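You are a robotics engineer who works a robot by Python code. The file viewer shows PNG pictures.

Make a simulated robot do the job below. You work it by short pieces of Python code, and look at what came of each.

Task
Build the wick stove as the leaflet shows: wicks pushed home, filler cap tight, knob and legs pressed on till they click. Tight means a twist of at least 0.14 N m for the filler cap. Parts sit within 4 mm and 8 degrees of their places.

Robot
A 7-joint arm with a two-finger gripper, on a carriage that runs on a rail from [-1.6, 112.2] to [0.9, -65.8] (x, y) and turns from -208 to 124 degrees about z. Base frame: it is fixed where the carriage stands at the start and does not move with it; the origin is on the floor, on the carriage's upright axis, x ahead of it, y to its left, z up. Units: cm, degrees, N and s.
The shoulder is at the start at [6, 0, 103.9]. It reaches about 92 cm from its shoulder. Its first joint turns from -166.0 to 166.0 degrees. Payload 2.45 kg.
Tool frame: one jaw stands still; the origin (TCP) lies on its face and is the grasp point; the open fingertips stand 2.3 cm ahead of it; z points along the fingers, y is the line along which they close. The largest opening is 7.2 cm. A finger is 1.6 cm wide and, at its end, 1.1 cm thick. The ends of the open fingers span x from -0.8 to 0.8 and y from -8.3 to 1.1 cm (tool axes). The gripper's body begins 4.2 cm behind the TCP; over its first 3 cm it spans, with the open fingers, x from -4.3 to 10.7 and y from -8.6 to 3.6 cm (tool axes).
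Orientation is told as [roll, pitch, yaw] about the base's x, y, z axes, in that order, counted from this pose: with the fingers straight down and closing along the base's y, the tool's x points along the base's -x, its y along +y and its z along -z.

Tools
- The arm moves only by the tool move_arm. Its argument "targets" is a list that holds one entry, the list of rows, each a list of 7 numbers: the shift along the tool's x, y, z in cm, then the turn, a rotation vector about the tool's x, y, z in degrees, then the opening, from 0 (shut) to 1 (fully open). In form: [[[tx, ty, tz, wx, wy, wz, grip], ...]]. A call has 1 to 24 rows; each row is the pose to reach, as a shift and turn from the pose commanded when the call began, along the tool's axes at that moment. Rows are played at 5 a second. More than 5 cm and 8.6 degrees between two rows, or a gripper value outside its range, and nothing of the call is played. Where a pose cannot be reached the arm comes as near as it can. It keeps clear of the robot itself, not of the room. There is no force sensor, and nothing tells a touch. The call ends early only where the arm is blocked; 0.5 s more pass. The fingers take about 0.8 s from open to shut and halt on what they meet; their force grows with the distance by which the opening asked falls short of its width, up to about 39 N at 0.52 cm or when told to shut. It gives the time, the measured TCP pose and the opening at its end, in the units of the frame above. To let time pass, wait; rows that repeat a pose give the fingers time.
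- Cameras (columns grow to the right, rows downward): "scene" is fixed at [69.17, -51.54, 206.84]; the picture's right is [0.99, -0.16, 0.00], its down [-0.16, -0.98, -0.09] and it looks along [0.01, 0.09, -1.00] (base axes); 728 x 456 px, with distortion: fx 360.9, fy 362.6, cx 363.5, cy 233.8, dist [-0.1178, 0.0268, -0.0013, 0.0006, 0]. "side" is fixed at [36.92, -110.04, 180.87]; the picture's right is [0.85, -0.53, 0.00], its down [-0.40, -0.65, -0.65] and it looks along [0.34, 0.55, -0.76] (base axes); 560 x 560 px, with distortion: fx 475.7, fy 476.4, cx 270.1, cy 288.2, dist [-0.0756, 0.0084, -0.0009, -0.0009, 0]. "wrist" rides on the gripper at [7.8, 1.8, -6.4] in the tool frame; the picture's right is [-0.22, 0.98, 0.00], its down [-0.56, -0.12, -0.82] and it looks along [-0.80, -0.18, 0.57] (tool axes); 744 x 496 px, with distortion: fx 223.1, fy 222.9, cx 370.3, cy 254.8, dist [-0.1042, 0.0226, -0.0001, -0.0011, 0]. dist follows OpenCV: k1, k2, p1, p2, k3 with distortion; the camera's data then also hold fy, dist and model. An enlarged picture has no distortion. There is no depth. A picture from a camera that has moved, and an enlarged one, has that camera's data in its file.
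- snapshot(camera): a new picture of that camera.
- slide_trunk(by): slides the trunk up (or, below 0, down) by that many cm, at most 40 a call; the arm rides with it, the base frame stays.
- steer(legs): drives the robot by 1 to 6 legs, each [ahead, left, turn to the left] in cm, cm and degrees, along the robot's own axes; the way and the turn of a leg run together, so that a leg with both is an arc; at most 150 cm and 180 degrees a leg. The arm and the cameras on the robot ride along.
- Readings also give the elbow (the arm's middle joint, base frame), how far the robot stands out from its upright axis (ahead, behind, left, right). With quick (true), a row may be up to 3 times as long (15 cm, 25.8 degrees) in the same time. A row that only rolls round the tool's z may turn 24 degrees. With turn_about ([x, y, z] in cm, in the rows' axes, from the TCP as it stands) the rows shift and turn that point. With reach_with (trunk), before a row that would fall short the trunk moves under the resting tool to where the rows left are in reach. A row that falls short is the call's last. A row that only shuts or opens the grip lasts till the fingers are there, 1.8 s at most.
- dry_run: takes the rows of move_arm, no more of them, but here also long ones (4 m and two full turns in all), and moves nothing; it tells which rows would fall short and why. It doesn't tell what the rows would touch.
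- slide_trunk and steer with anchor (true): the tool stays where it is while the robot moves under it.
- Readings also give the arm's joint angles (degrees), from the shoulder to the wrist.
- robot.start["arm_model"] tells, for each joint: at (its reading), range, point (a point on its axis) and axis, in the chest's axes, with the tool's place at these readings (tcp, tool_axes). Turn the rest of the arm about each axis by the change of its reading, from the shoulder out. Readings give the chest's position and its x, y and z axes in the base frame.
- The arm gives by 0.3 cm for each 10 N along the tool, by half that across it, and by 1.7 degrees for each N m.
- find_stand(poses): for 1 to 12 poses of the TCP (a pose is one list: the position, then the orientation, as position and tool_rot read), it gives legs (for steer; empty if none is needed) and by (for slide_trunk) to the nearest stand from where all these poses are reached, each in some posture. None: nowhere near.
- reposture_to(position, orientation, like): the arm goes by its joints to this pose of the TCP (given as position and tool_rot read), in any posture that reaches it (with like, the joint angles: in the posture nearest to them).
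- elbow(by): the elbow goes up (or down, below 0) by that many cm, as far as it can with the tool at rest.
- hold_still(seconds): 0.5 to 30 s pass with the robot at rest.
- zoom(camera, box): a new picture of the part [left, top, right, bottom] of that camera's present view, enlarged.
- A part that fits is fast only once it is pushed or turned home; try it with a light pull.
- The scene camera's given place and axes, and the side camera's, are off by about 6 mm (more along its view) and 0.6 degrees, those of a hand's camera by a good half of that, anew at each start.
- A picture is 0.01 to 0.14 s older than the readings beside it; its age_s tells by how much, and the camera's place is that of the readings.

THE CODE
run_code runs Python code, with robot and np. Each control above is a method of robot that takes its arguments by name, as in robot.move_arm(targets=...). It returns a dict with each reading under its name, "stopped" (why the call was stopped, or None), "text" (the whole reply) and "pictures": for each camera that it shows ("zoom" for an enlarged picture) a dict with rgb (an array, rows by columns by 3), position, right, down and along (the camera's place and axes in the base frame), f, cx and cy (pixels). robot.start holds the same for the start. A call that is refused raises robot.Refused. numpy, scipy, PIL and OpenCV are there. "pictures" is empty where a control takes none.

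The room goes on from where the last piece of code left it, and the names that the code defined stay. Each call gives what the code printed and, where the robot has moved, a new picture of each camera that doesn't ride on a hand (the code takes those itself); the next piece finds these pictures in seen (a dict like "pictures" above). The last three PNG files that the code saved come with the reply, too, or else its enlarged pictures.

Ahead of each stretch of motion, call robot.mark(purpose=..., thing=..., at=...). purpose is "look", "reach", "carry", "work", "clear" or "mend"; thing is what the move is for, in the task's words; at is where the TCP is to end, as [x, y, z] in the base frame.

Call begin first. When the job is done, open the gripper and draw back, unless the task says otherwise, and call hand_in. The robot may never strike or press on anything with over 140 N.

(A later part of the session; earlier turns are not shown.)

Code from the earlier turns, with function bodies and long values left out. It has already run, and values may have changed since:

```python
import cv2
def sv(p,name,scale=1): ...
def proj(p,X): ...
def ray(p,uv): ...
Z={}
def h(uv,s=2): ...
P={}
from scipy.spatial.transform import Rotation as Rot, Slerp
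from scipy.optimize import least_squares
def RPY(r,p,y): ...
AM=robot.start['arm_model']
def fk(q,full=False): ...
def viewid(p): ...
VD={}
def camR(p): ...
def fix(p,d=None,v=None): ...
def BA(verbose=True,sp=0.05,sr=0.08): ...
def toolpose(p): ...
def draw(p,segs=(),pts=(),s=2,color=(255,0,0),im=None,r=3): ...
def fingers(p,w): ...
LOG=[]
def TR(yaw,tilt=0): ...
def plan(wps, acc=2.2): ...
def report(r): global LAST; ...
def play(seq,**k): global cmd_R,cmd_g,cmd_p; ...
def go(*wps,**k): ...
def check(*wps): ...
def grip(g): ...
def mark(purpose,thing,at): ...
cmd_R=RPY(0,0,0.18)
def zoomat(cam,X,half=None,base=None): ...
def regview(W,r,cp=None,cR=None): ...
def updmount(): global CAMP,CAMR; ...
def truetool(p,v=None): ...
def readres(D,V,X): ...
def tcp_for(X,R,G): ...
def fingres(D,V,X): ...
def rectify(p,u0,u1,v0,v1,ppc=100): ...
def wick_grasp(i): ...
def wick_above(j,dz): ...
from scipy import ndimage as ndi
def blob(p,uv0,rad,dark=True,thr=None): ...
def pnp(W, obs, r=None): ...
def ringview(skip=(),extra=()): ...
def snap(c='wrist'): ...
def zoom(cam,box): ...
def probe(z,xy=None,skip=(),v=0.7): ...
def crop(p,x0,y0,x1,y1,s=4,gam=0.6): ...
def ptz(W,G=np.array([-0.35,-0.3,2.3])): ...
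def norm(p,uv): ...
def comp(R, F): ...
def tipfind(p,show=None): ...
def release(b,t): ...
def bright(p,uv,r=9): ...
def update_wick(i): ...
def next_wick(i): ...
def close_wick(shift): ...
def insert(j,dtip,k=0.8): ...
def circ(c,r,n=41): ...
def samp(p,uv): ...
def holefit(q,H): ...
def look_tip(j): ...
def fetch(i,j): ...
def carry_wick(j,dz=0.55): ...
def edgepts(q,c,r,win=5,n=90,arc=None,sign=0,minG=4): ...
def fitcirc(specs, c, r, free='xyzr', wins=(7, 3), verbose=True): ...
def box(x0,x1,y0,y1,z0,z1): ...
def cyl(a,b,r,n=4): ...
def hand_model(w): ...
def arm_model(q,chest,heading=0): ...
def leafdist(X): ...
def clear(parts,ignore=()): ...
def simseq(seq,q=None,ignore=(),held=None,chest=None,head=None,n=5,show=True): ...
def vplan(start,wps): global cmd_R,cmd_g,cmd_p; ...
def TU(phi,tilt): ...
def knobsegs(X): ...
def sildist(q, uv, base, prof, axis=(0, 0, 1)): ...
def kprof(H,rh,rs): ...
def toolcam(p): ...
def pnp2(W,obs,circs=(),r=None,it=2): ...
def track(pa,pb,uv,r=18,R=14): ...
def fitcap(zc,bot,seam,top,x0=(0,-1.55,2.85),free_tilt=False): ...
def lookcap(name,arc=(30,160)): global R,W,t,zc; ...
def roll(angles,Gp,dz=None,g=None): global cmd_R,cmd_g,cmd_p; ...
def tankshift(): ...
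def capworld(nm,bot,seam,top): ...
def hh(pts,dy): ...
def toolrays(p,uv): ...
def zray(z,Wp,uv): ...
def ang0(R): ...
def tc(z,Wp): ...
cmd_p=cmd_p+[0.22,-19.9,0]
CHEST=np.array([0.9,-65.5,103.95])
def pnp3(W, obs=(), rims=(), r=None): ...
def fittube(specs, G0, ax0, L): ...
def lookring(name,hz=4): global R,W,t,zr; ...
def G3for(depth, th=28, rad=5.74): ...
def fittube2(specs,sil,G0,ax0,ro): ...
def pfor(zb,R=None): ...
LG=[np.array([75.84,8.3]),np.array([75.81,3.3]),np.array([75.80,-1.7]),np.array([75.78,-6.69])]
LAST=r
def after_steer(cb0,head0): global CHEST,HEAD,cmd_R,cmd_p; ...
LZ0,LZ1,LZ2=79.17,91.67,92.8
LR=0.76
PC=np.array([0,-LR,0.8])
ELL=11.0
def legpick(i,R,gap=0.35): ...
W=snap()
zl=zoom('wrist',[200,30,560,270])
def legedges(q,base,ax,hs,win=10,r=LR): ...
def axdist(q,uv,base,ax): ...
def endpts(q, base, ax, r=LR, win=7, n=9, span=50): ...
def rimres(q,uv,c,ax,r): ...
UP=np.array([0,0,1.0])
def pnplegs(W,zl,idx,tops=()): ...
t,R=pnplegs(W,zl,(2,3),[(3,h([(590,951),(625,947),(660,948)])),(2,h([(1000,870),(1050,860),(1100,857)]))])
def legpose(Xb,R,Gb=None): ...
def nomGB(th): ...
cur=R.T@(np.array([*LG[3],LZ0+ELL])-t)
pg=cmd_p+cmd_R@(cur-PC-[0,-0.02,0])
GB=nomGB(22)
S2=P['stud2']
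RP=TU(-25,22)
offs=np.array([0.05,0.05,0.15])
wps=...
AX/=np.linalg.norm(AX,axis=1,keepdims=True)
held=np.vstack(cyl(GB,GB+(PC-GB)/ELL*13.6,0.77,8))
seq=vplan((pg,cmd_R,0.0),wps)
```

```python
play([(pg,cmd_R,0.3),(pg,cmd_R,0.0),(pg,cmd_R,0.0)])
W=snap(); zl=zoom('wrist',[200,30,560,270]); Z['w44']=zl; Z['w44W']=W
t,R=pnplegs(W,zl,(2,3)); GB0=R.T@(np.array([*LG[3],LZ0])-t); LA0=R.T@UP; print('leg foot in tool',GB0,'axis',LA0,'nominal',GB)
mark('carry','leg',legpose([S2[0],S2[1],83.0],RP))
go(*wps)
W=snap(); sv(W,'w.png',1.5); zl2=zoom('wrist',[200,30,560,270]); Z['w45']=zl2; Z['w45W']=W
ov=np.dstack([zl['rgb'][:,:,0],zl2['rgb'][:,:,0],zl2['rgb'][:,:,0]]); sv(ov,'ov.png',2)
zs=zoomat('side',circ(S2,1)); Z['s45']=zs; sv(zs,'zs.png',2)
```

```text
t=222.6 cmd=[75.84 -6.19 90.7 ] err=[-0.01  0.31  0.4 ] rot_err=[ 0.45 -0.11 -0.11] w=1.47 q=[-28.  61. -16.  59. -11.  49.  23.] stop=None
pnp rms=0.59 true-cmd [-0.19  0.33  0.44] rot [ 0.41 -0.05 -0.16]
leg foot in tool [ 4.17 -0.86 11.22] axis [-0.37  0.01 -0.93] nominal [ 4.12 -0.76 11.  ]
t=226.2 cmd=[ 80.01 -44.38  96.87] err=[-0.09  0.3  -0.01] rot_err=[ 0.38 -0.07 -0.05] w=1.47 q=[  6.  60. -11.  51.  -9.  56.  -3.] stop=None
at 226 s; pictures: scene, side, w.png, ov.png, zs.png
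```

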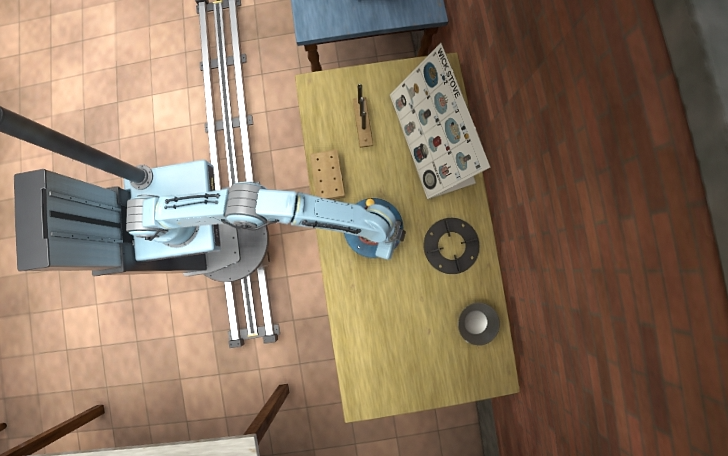

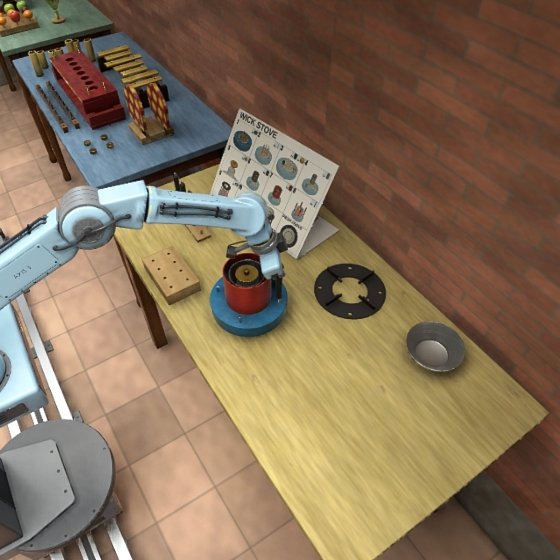

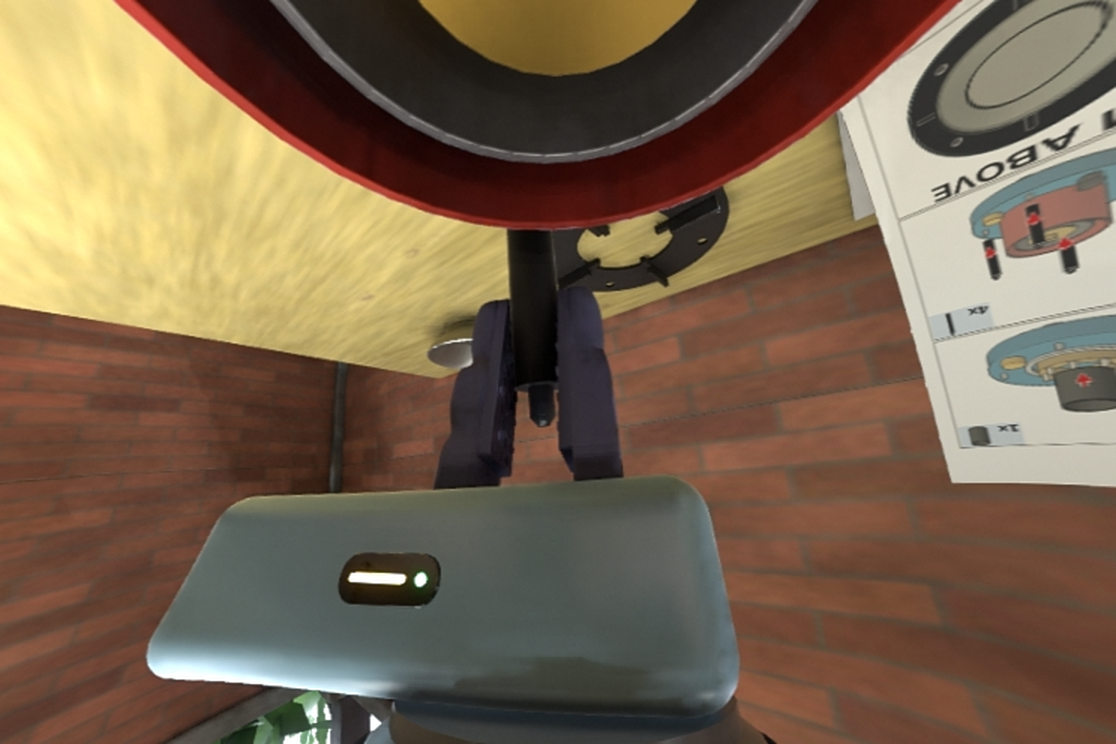

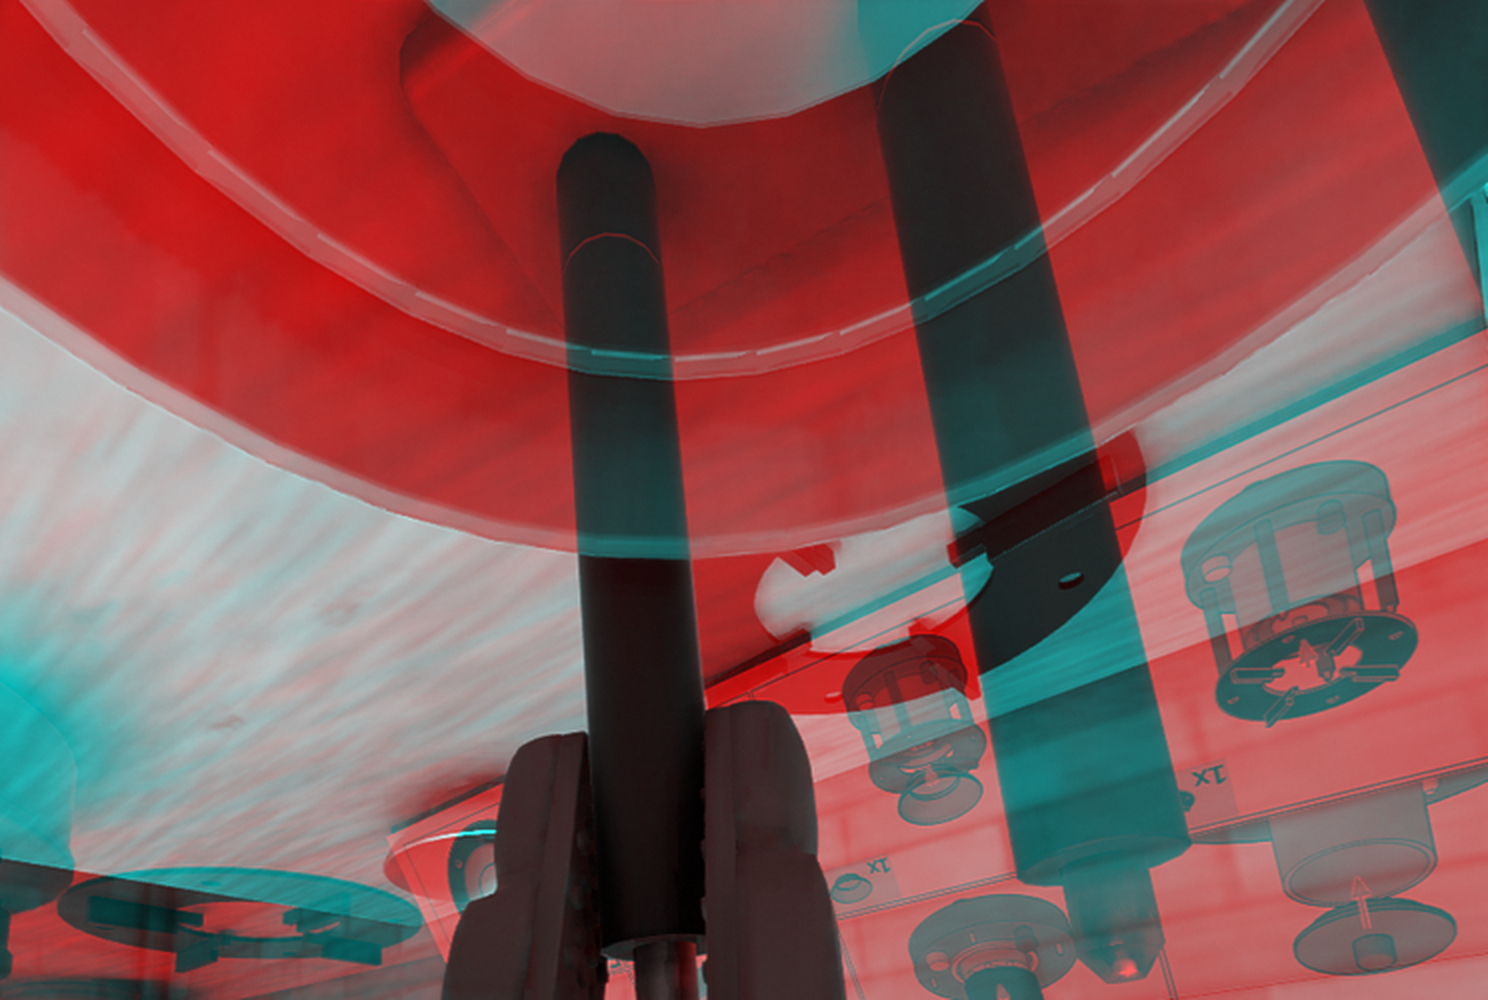

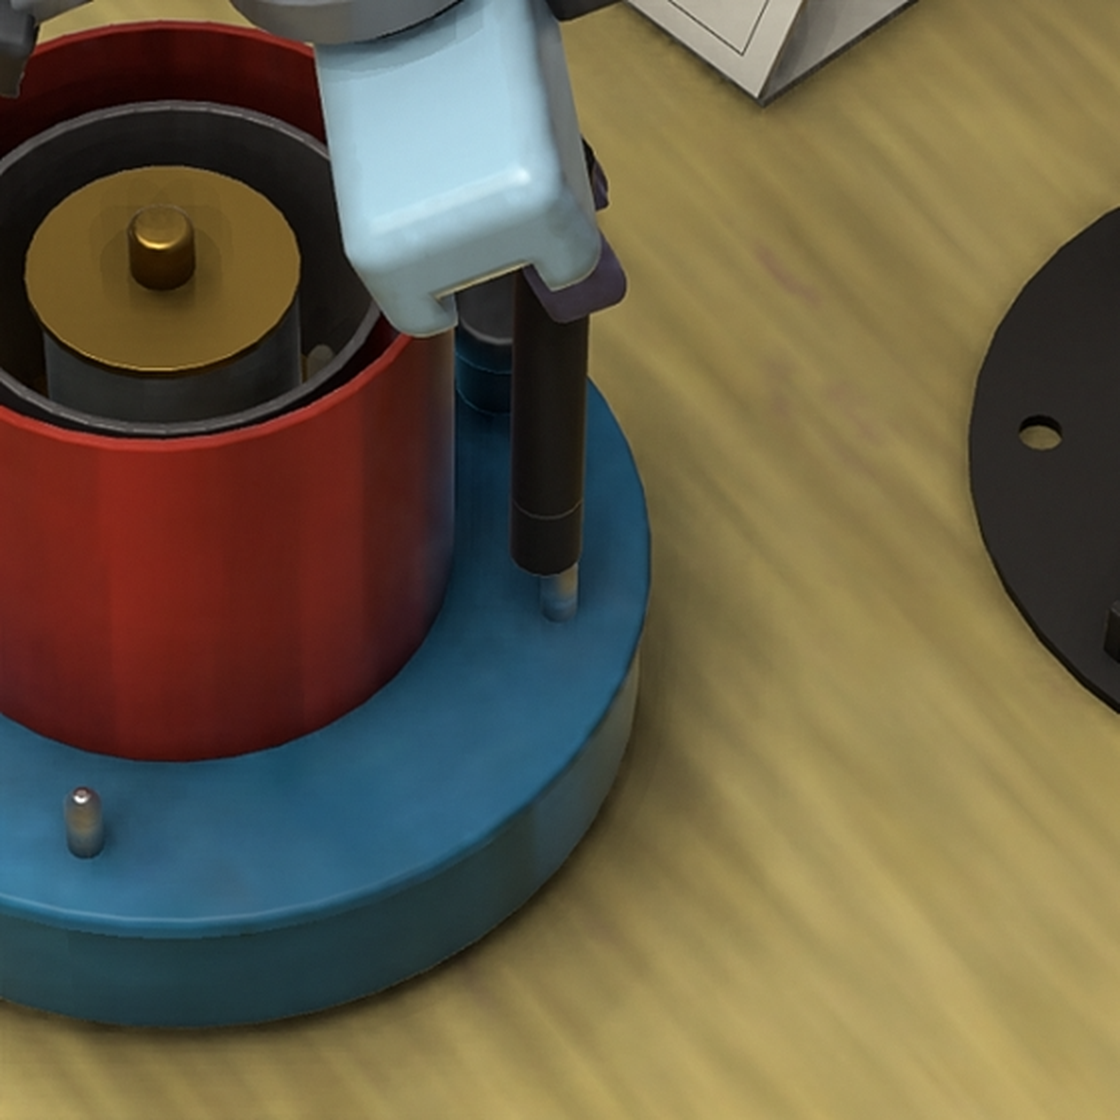

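```python
def legintool(zl,G0,A0,hs=np.linspace(0.5,9.5,14),end=True,x_sd=0.08):
    q=toolcam(zl); G1=np.array(G0); A1=np.array(A0)
    e1=np.cross(A0,[0,1,0]); e1/=np.linalg.norm(e1); e2=np.cross(A0,e1); top0=G0+A0*ELL
    def un(x): a=A0+x[3]*e1+x[4]*e2; a/=np.linalg.norm(a); return top0+x[:3]-a*ELL,a
    x=np.zeros(5)
    for win in (12,4):
        e=legedges(q,G1,A1,hs,win); b=endpts(q,G1,A1,win=min(win,7)) if end else []
        def f(x):
            g,a=un(x); out=[x[:3]/[x_sd,0.2,x_sd],[x[3]/0.005,x[4]/0.03],(axdist(q,e,g,a)-LR)/0.02]
            if len(b): out.append(rimres(q,b,g,a,LR)/0.03)
            return np.concatenate(out)
        s=least_squares(f,x,loss='soft_l1'); x=s.x; G1,A1=un(x)
    print('leg in tool: foot',G1,'axis',np.round(A1,4),'n',len(e),len(b),'rms %.2f'%np.sqrt(np.mean(s.fun**2)))
    return G1,A1
GB1,LA1=legintool(Z['w44'],GB0,LA0)
RED=np.array([73.92,-39.12,93.5,6.06])
def sidefoot(zs,pred,ax=UP,sd=(0.15,0.15,0.06),hs=np.linspace(0.6,5,8)):
    q=fix(zs); x=np.array(pred,float)
    for win in (12,4):
        e=legedges(q,x,ax,hs,win); b=endpts(q,x,ax,win=min(win,8),span=70)
        def f(y): return np.concatenate([(y-pred)/np.array(sd),(axdist(q,e,y,ax)-LR)/0.03 if len(e) else [],rimres(q,b,y,ax,LR)/0.04 if len(b) else []])
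        s=least_squares(f,x,loss='soft_l1'); x=s.x
    print('side foot',x,'n',len(e),len(b)); return x
t,R=pnp2(W,[],[(zl2,RED,(-80,10)),(W,RED,(-100,30))])
foot=t+R@GB1; print('wrist foot',foot,'stud',S2,'axis',R@LA1)
fs=sidefoot(zs,foot,R@LA1)
sv(draw(fix(zs),[circ(fs,LR),circ(fs+[0,0,2],LR),circ([S2[0],S2[1],83],0.4)],[S2,P['stud3']],s=2,color=(0,255,255)),'zs.png')
```

```text
leg in tool: foot [ 4.24 -0.78 10.75] axis [-0.37  0.01 -0.93] n 28 9 rms 1.16
pnp rms=0.55 sd [0.02 0.02 0.05 0.09 0.09 0.09] true-cmd [-0.13  0.36 -0.08] rot [ 0.41 -0.11 -0.08]
wrist foot [ 79.66 -44.68  85.23] stud [ 80.01 -45.14  84.72] axis [ 0. -0.  1.]
side foot [ 79.73 -45.01  85.21] n 16 9
at 226 s; pictures: zs.png
```

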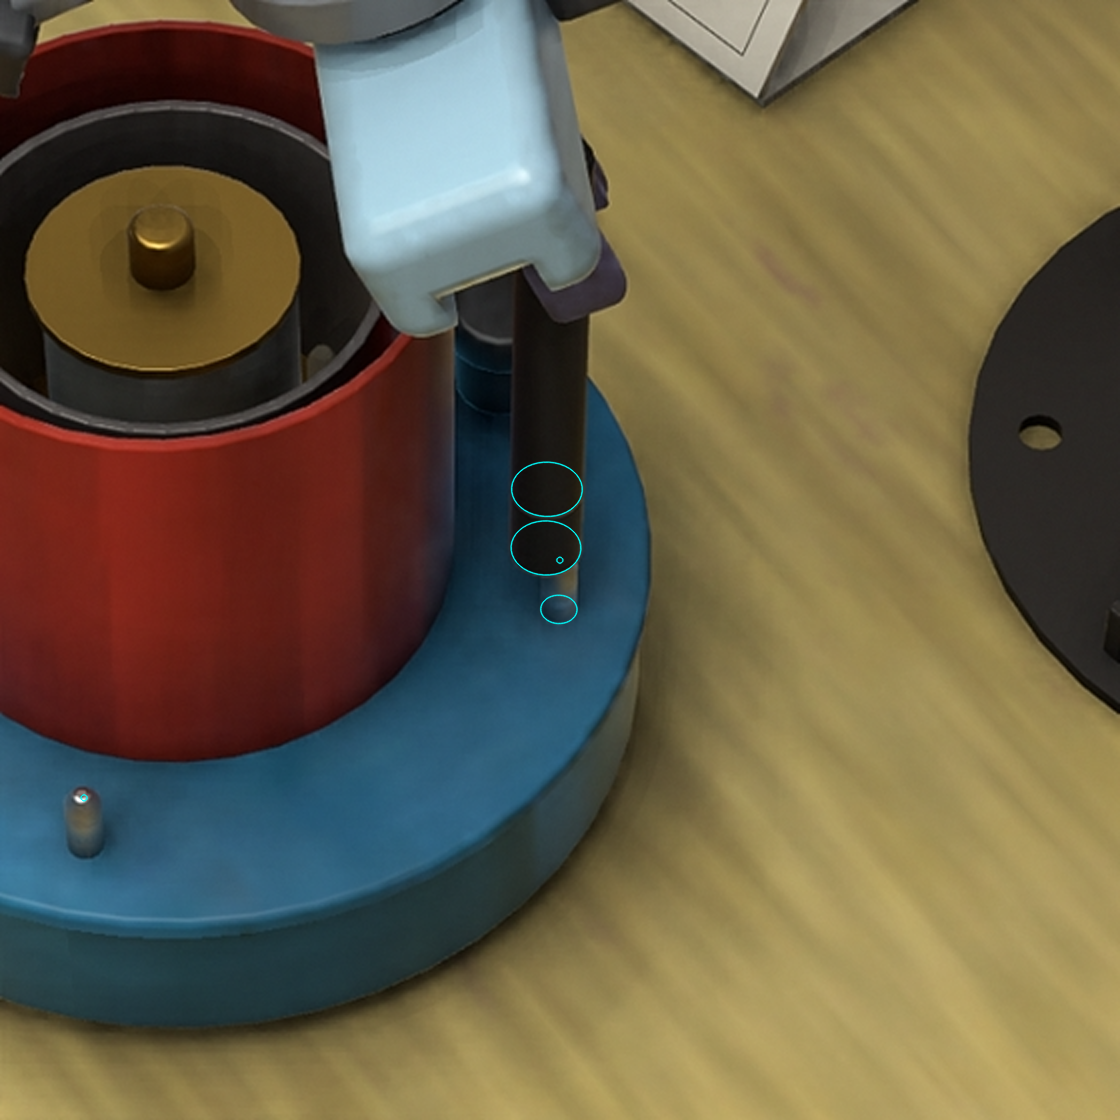

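```python
def legintool(zl,G0,A0,hs=np.linspace(0.5,9.5,14),end=True,x_sd=0.08,tilt_sd=0.005):
    q=toolcam(zl); G1=np.array(G0); A1=np.array(A0)
    e1=np.cross(A0,[0,1,0]); e1/=np.linalg.norm(e1); e2=np.cross(A0,e1); top0=G0+A0*ELL
    def un(x): a=A0+x[3]*e1+x[4]*e2; a/=np.linalg.norm(a); return top0+x[:3]-a*ELL,a
    x=np.zeros(7)
    for win in (12,4):
        e=legedges(q,G1,A1,hs,win); b=endpts(q,G1,A1,win=min(win,7)) if end else []
        dist=np.linalg.norm(G1-q['position'])
        def f(x):
            g,a=un(x); out=[x[:3]/[x_sd,0.2,x_sd],[x[3]/tilt_sd,x[4]/0.03,x[5]/0.1],(axdist(q,e,g,a)-LR-x[5])/0.03]
            if len(b): out.append(rimres(q,b,g,a,LR+x[5])/0.04)
            return np.concatenate(out)
        s=least_squares(f,x,loss='soft_l1'); x=s.x; G1,A1=un(x)
    print('leg in tool: foot',G1,'axis',np.round(A1,4),'r %.3f'%(LR+x[5]),'n',len(e),len(b),'rms %.2f'%np.sqrt(np.mean(s.fun**2)))
    return G1,A1
GB1,LA1=legintool(Z['w44'],GB0,LA0)
foot=t+R@GB1; print('wrist foot',foot,'stud',S2,'axis',R@LA1)
fs=sidefoot(zs,foot,R@LA1)
def tcirc(c,a,r,n=25):
    e1=np.cross(a,[0,1,0]); e1/=np.linalg.norm(e1); e2=np.cross(a,e1); k=np.linspace(0,2*np.pi,n); return c+r*(np.outer(np.cos(k),e1)+np.outer(np.sin(k),e2))
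sv(draw(toolcam(Z['w44']),[tcirc(GB1+LA1*k,LA1,0.77) for k in (0,2,12.5)],s=2,color=(0,255,255)),'zl.png')
sv(draw(fix(zl2),[circ(RED[:3],6.06,100),circ(RED[:3],5.8,100),circ([73.95,-39.29,92.5],4.7,100),circ([101.28,-48.97,78.4],10.18,100)],[np.r_[g_,78.4] for g_ in ((106.56,-42.32),(107.98,-54.23))],s=2,color=(0,255,255)),'zl2.png')
```

```text
leg in tool: foot [ 4.14 -0.85 11.22] axis [-0.37  0.01 -0.93] r 0.786 n 28 9 rms 0.13
wrist foot [ 79.87 -44.85  84.82] stud [ 80.01 -45.14  84.72] axis [0. 0. 1.]
side foot [ 79.89 -44.77  84.83] n 16 9
at 226 s; pictures: zl.png, zl2.png
```

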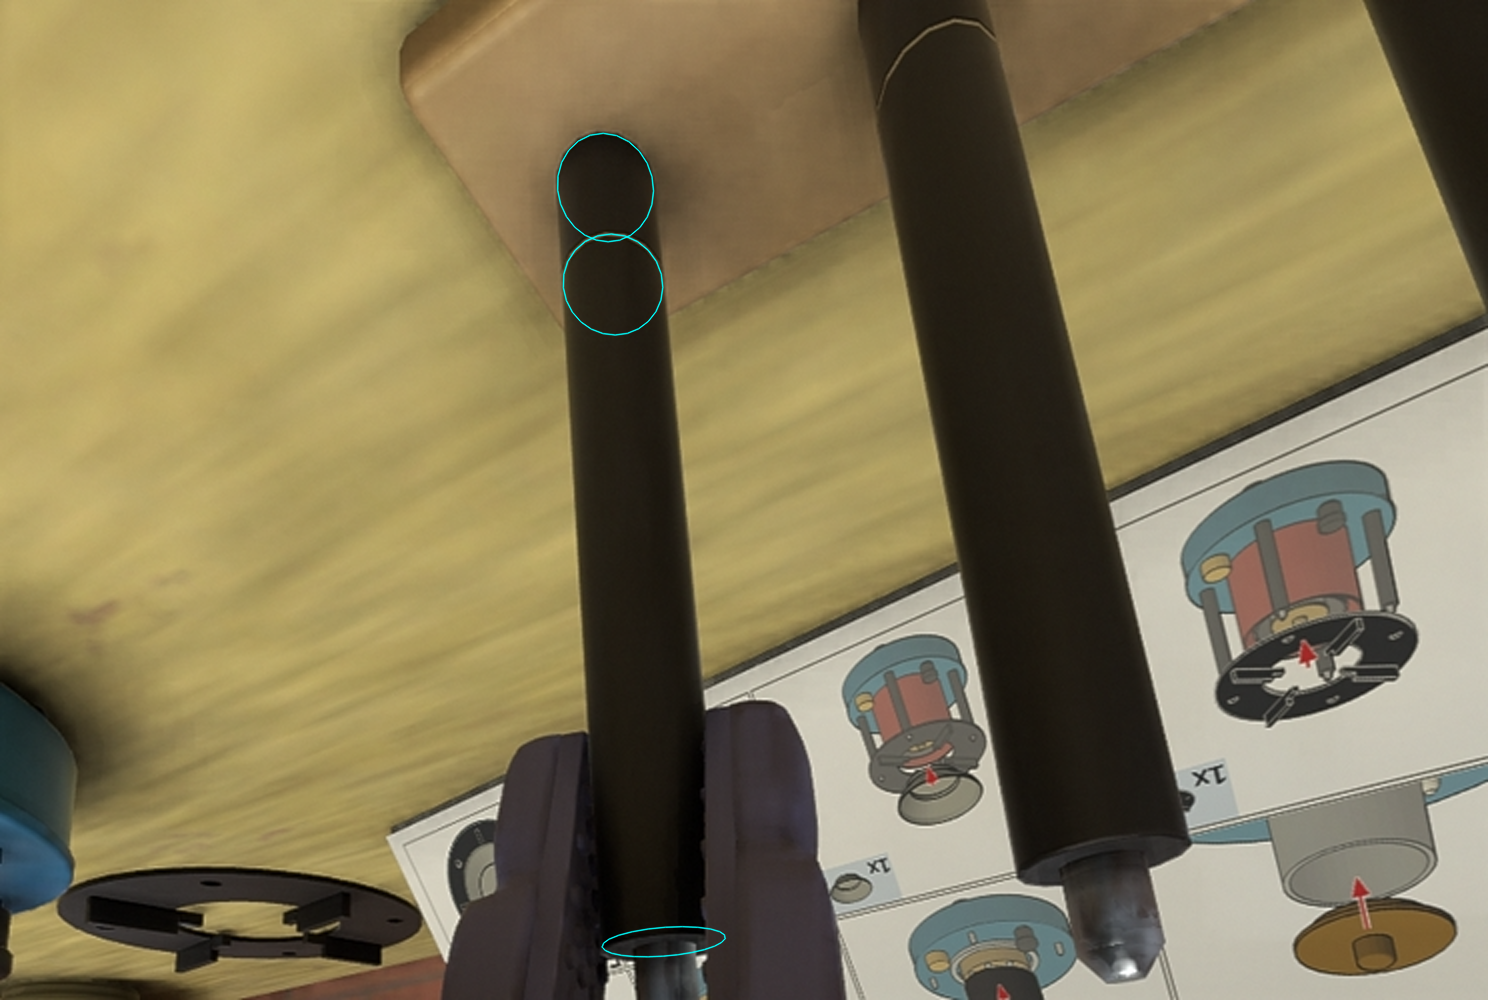

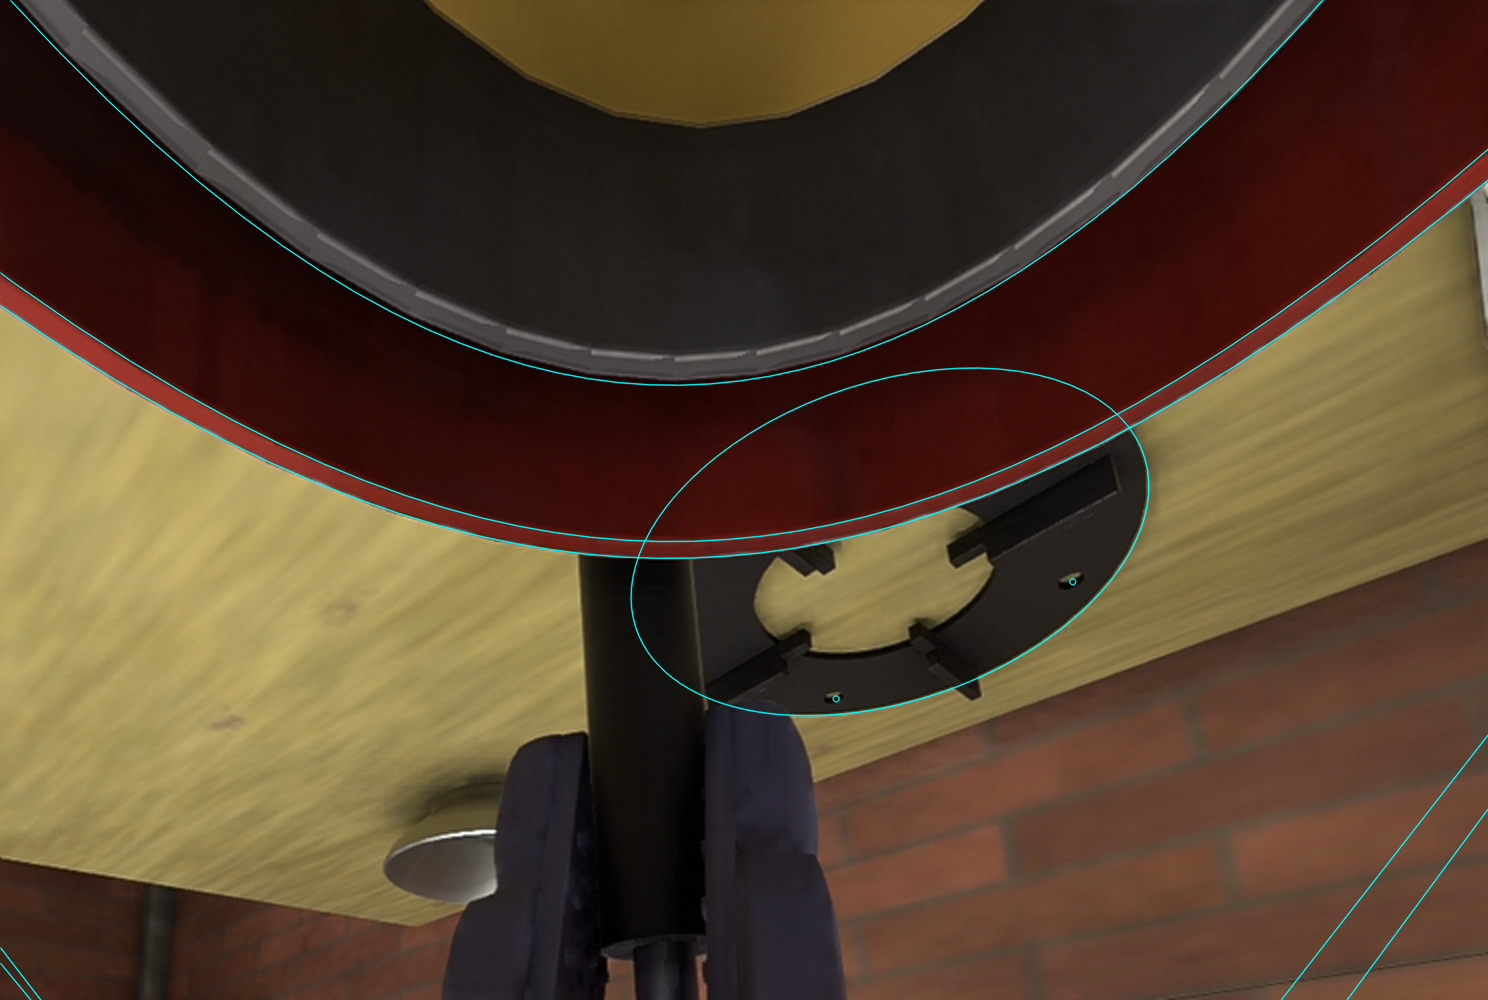

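```python
LR=0.775
foot=(foot+fs)/2; d=np.r_[S2[:2]-foot[:2],0]; p0=cmd_p+d
play([(p0+[0,0,0.08],cmd_R,0),(p0-[0,0,0.1],cmd_R,0),(p0-[0,0,0.45],cmd_R,0),(p0-[0,0,0.8],cmd_R,0)])
def lookleg(arc=(-80,10)):
    global W,zl2,t,R
    W=snap(); zl2=zoom('wrist',[200,30,560,270]); t,R=pnp2(W,[],[(zl2,RED,arc)]); f_=t+R@GB1; print('wrist foot',f_,'axis',np.round(R@LA1,3)); return f_
f1=lookleg(); zs=zoomat('side',circ(S2,1)); fs=sidefoot(zs,f1,R@LA1)
ov=np.dstack([Z['w45']['rgb'][:,:,0],zl2['rgb'][:,:,0],zl2['rgb'][:,:,0]]); sv(ov,'ov.png',1.5)
sv(draw(fix(zs),[circ(fs,LR),circ([S2[0],S2[1],83],0.4)],[P['stud3']],s=2,color=(0,255,255))[300:800,300:800],'zs.png',2)
```

```text
t=227.4 cmd=[ 80.14 -44.71  96.07] err=[-0.01  0.18 -0.24] rot_err=[ 0.63 -0.19 -0.04] w=1.47 q=[  7.  60. -11.  51.  -8.  56.  -4.] stop=None
pnp rms=0.46 sd [0.03 0.03 0.06 0.08 0.09 0.08] true-cmd [-0.02  0.18 -0.17] rot [ 0.69 -0.21  0.  ]
wrist foot [ 80.13 -45.3   83.93] axis [-0. -0.  1.]
side foot [ 80.11 -45.06  83.93] n 16 9
at 227 s; pictures: scene, side, ov.png, zs.png
```

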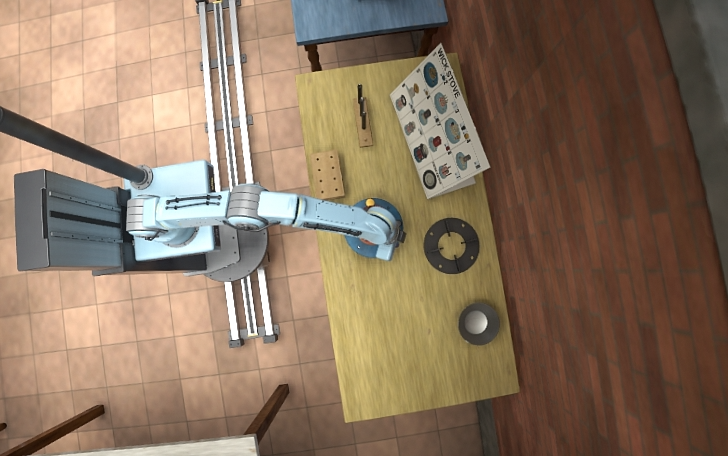

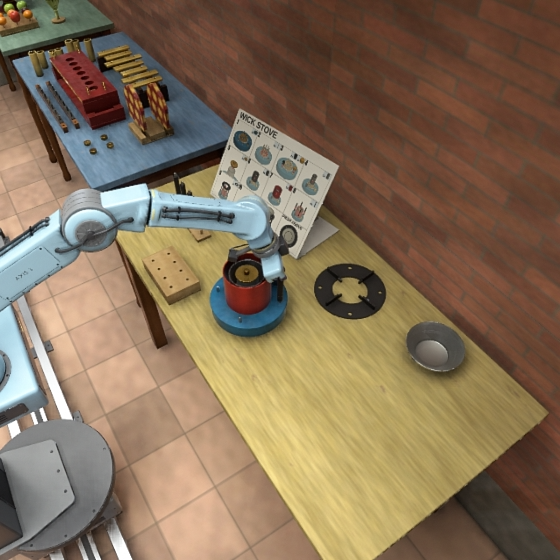

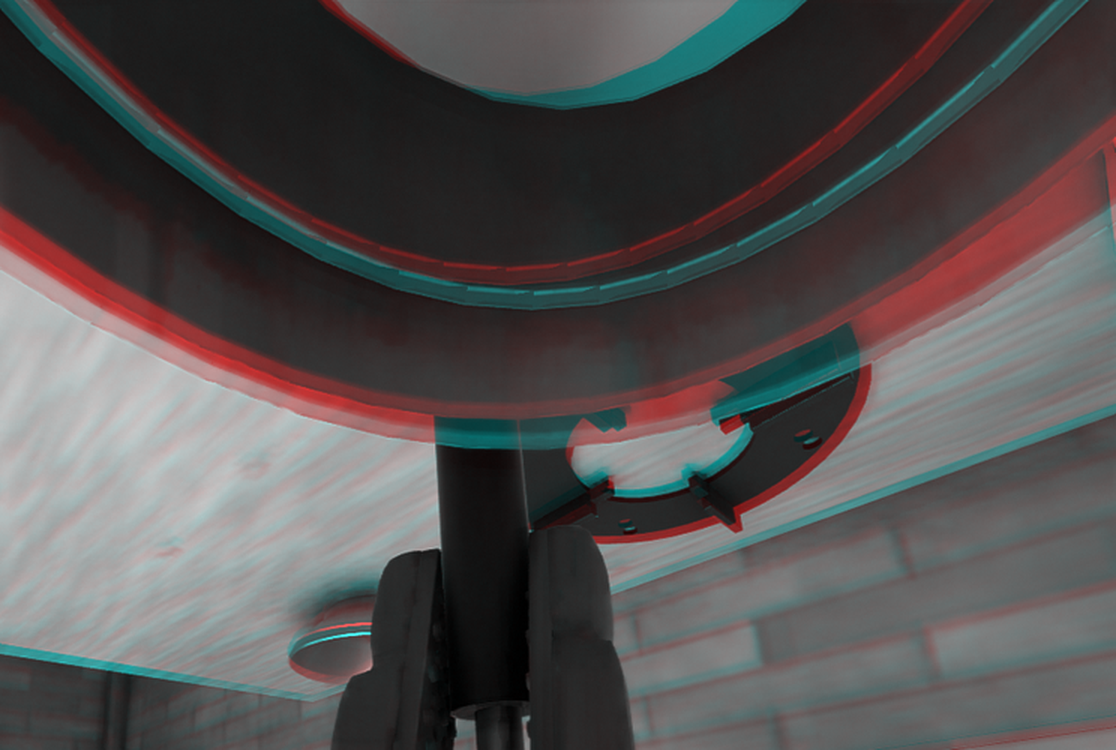

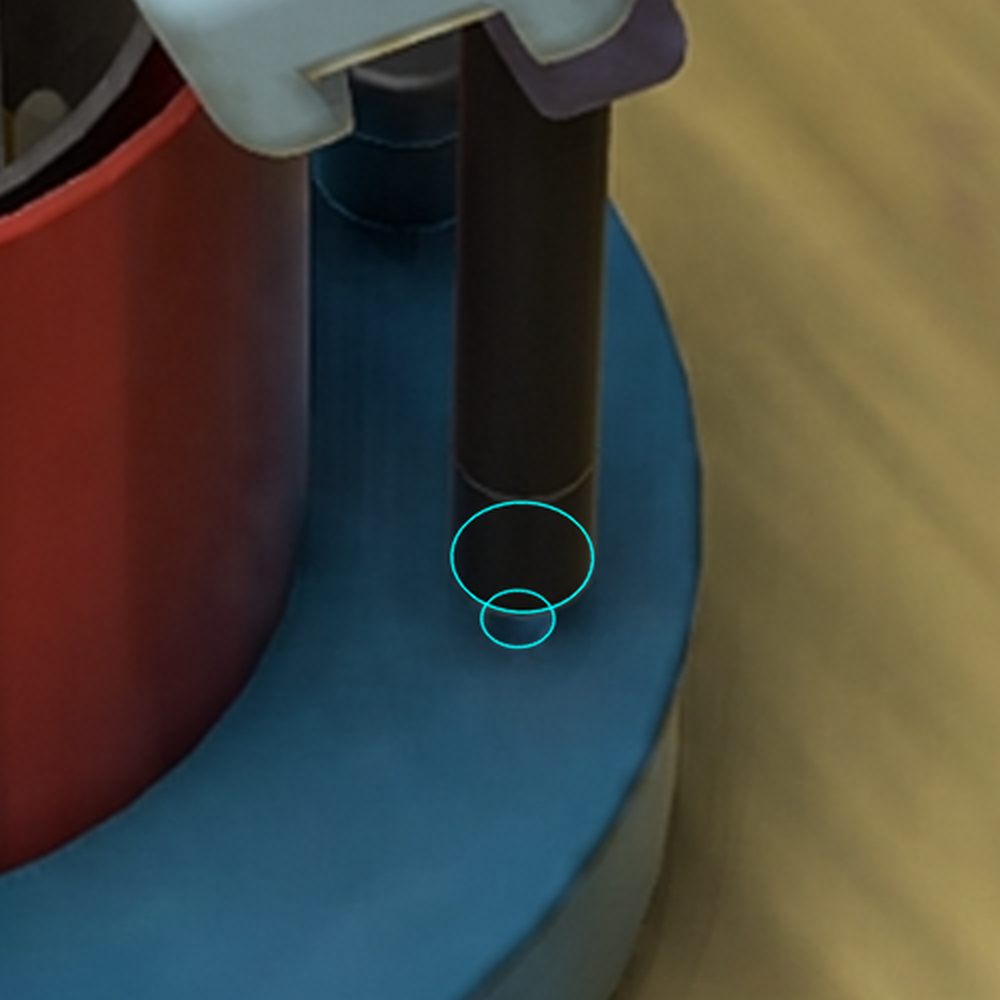

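```python
def legpress(pseat,F=30,box_side=None,pull=7):
    global W,zl2,t,R
    R_=cmd_R; pp=pseat+comp(R_,[0,0,-F]); p_=cmd_p.copy()
    mark('work','leg',pseat)
    n=max(2,int(np.ceil(np.linalg.norm(pseat-p_)/0.5)))
    seq=[(p_+(pseat-p_)*k/n,R_,0) for k in range(1,n+1)]+[(pseat+(pp-pseat)*k/3,R_,0) for k in (1,2,3)]+[(pp,R_,0)]
    play(seq); A=dict(W=snap(),z=zoom('wrist',[200,30,560,270]),s=zoom('side',box_side) if box_side else None,e=LOG[-1][3].copy(),p=np.array(LAST['position']))
    return A
bs=[255,277,305,327]
pseat=cmd_p+[-0.03,0.03,-1.0]
A=legpress(pseat,30,bs)
f1=lookleg()
ov=np.dstack([Z['w45']['rgb'][:,:,0],zl2['rgb'][:,:,0],zl2['rgb'][:,:,0]]); sv(ov,'ov.png',1.5)
sv(draw(fix(A['s']),[circ([S2[0],S2[1],83],LR),circ([S2[0],S2[1],85],LR)],s=2,color=(0,255,255)),'zs.png')
```

```text
t=228.8 cmd=[ 80.25 -44.74  94.23] err=[-0.12  0.37  0.61] rot_err=[ 0.13 -0.17  0.08] w=1.44 q=[  7.  61. -11.  52.  -8.  54.  -3.] stop=None
pnp rms=0.37 sd [0.03 0.02 0.07 0.09 0.08 0.08] true-cmd [-0.17  0.38  0.62] rot [ 0.13 -0.17  0.07]
wrist foot [ 80.09 -45.25  82.89] axis [-0.    0.01  1.  ]
at 229 s; pictures: scene, side, ov.png, zs.png
```

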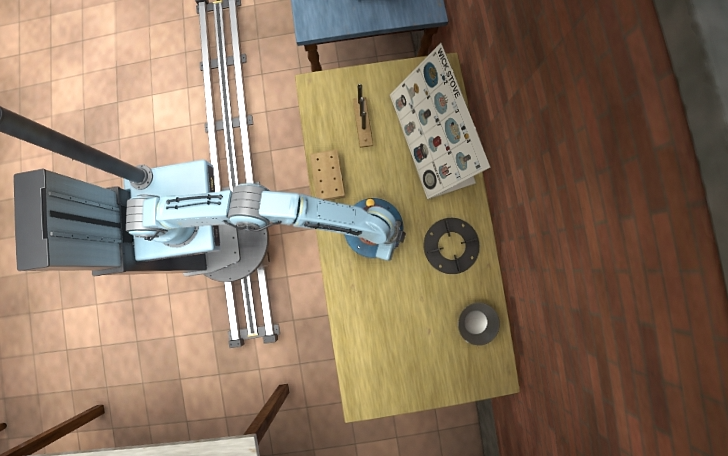

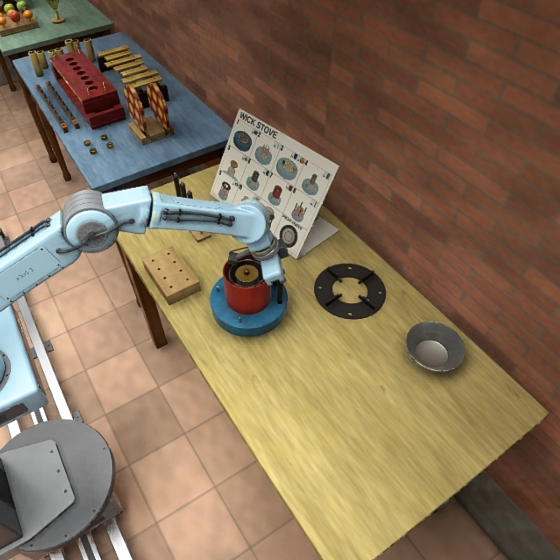

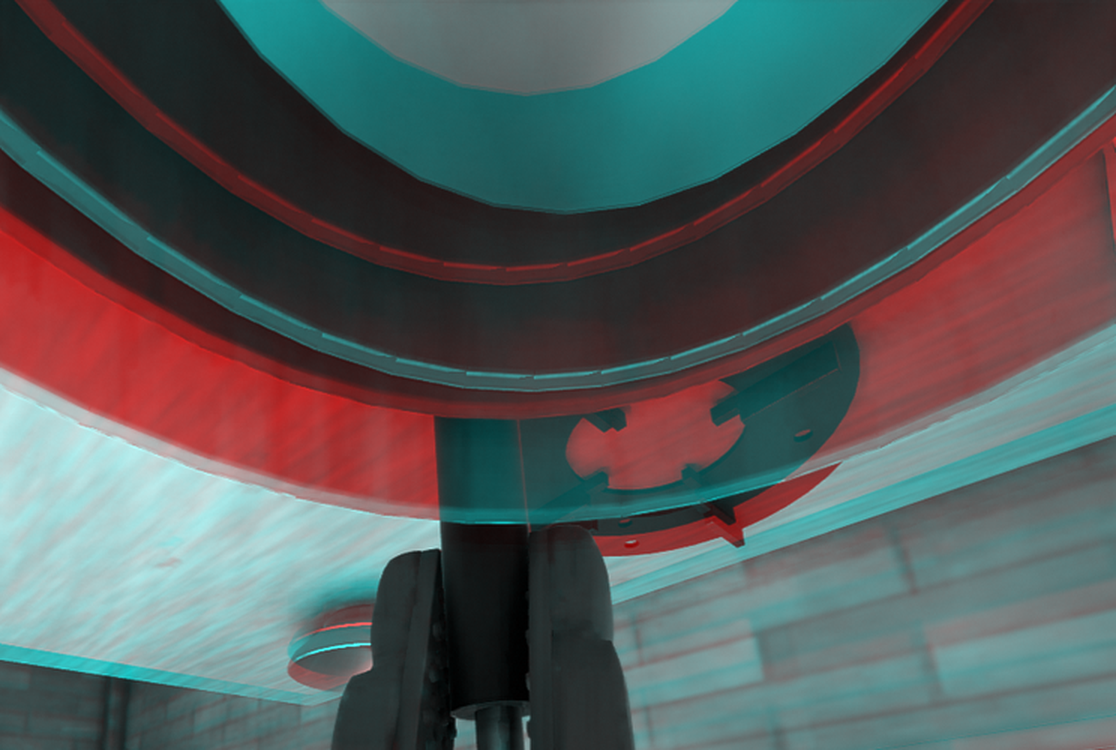

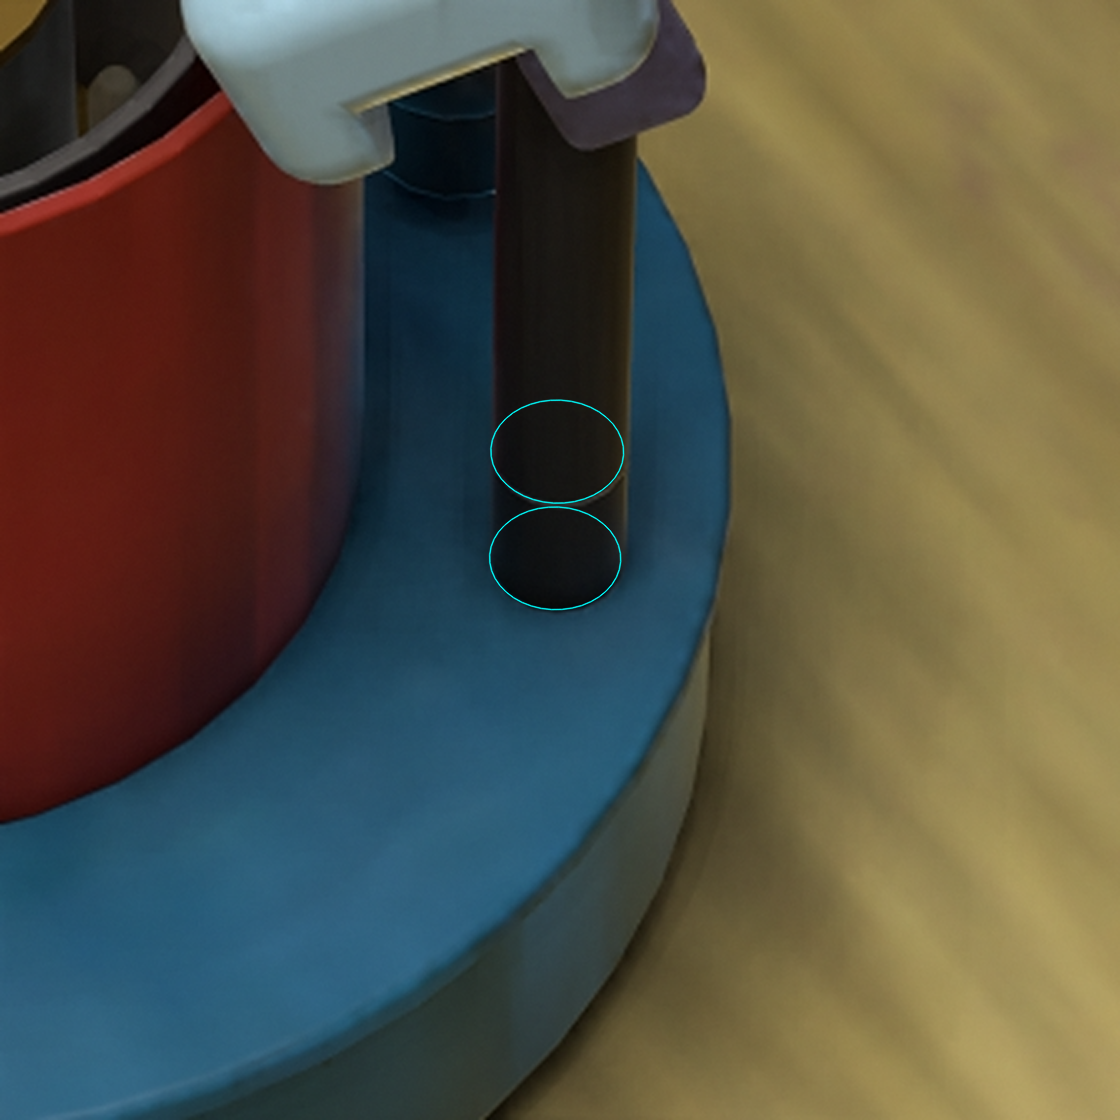

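```python
def flow(a,b,pts,win=41):
    g=cv2.cvtColor(np.ascontiguousarray(a['rgb']),cv2.COLOR_RGB2GRAY); g2=cv2.cvtColor(np.ascontiguousarray(b['rgb']),cv2.COLOR_RGB2GRAY)
    p=np.array(pts,np.float32).reshape(-1,1,2); p2,st,_=cv2.calcOpticalFlowPyrLK(g,g2,p,None,winSize=(win,win),maxLevel=2); return (p2-p)[:,0]
def legpull(A,pneutral,F=7.5,box_side=None):
    pp=pneutral+comp(cmd_R,[0,0,F]); p_=cmd_p.copy()
    play([((p_+pneutral)/2,cmd_R,0),(pneutral,cmd_R,0),(pp,cmd_R,0),(pp,cmd_R,0)])
    B=dict(W=snap(),z=zoom('wrist',[200,30,560,270]),s=zoom('side',box_side) if box_side else None,p=np.array(LAST['position']))
    print('tcp moved',B['p']-A['p'])
    ims=[np.dstack([A['z']['rgb'][:,:,1],B['z']['rgb'][:,:,1],B['z']['rgb'][:,:,1]])]
    if box_side: ims.append(cv2.resize(np.dstack([A['s']['rgb'][:,:,2],B['s']['rgb'][:,:,2],B['s']['rgb'][:,:,2]]),(ims[0].shape[0],)*2))
    sv((255*(np.hstack(ims)/255.)**0.6).astype(np.uint8),'ov.png',1.5)
    return B
B=legpull(A,np.array([80.12,-44.62,95.0]),7.5,bs)
```

```text
t=229.7 cmd=[ 80.08 -44.6   95.21] err=[ 0.05  0.23 -0.37] rot_err=[ 0.13 -0.17  0.08] w=1.44 q=[  7.  61. -11.  52.  -8.  54.  -3.] stop=None
tcp moved [0. 0. 0.]
at 230 s; pictures: scene, side, ov.png
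```

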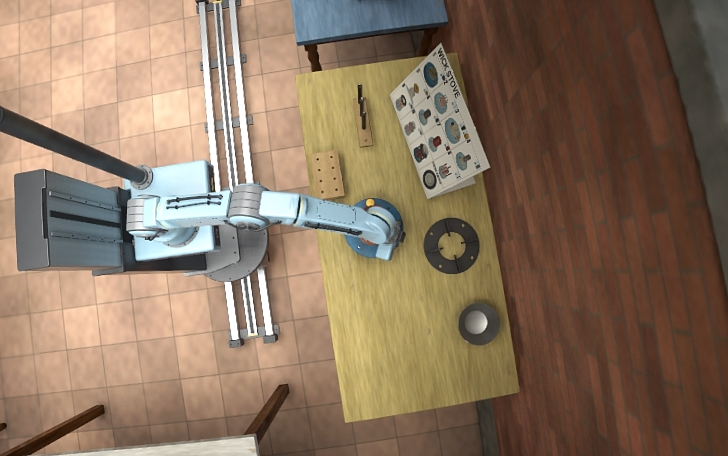

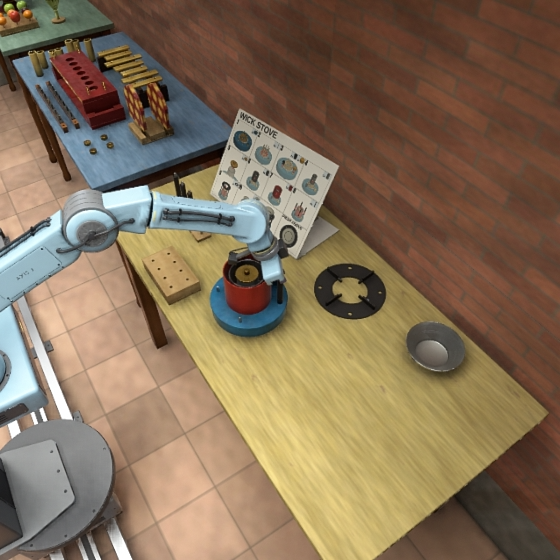

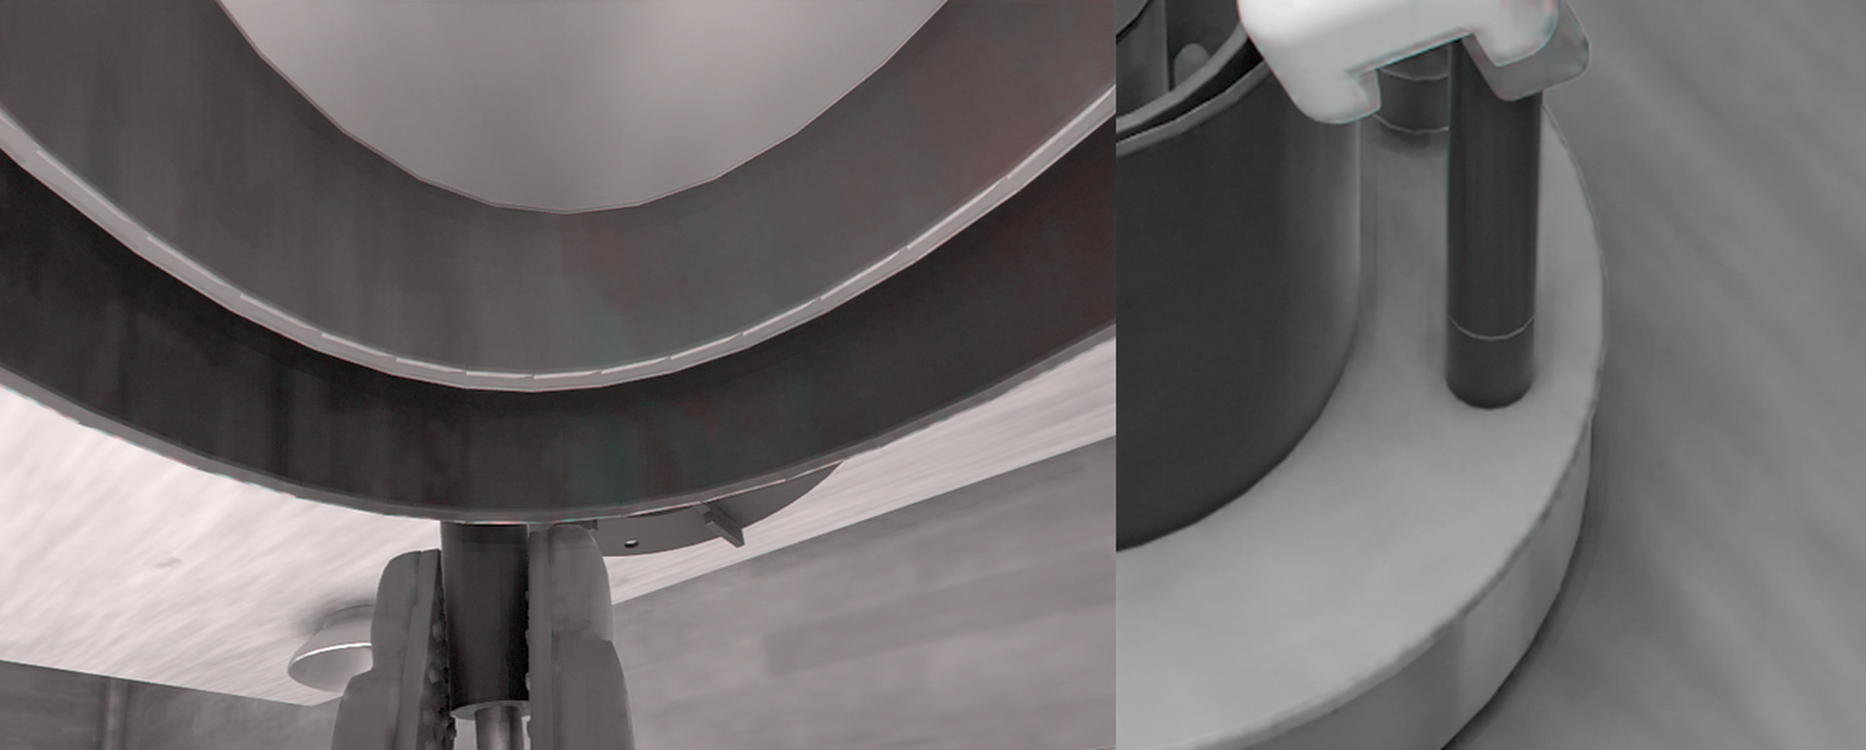

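```python
play([(cmd_p+[0,0,0.15],cmd_R,0)]*2)
z1=zoom('wrist',[200,30,560,270]); s1=zoom('side',bs)
pts=[(376,141),(280,118),(478,118),(360,250)]
print('flow wrist',flow(A['z'],z1,pts).round(2).ravel(),'side',flow(A['s'],s1,[(278,252),(278,304)],31).round(2).ravel())
if np.abs(flow(A['z'],z1,pts)).max()<1.5:
    mark('clear','leg',cmd_p+[0,0,5])
    play([(cmd_p,cmd_R,0.34)])
    z2=zoom('wrist',[200,30,560,270]); print('after release',flow(z1,z2,pts).round(2).ravel())
    s2=zoom('side',bs); sv(s2,'zs.png',1.5)
```

```text
t=230.4 cmd=[ 80.08 -44.6   95.36] err=[-0.02  0.08 -0.03] rot_err=[ 0.42 -0.2  -0.21] w=1.44 q=[  7.  61. -11.  51.  -8.  55.  -3.] stop=None
flow wrist [   5.67  -38.28 -250.3  -230.05   -0.5   -38.94    2.69  -29.42] side [  1.64 -11.76   6.47  -6.9 ]
at 230 s; pictures: scene, side, 717_zoom.png, 718_zoom.png
```

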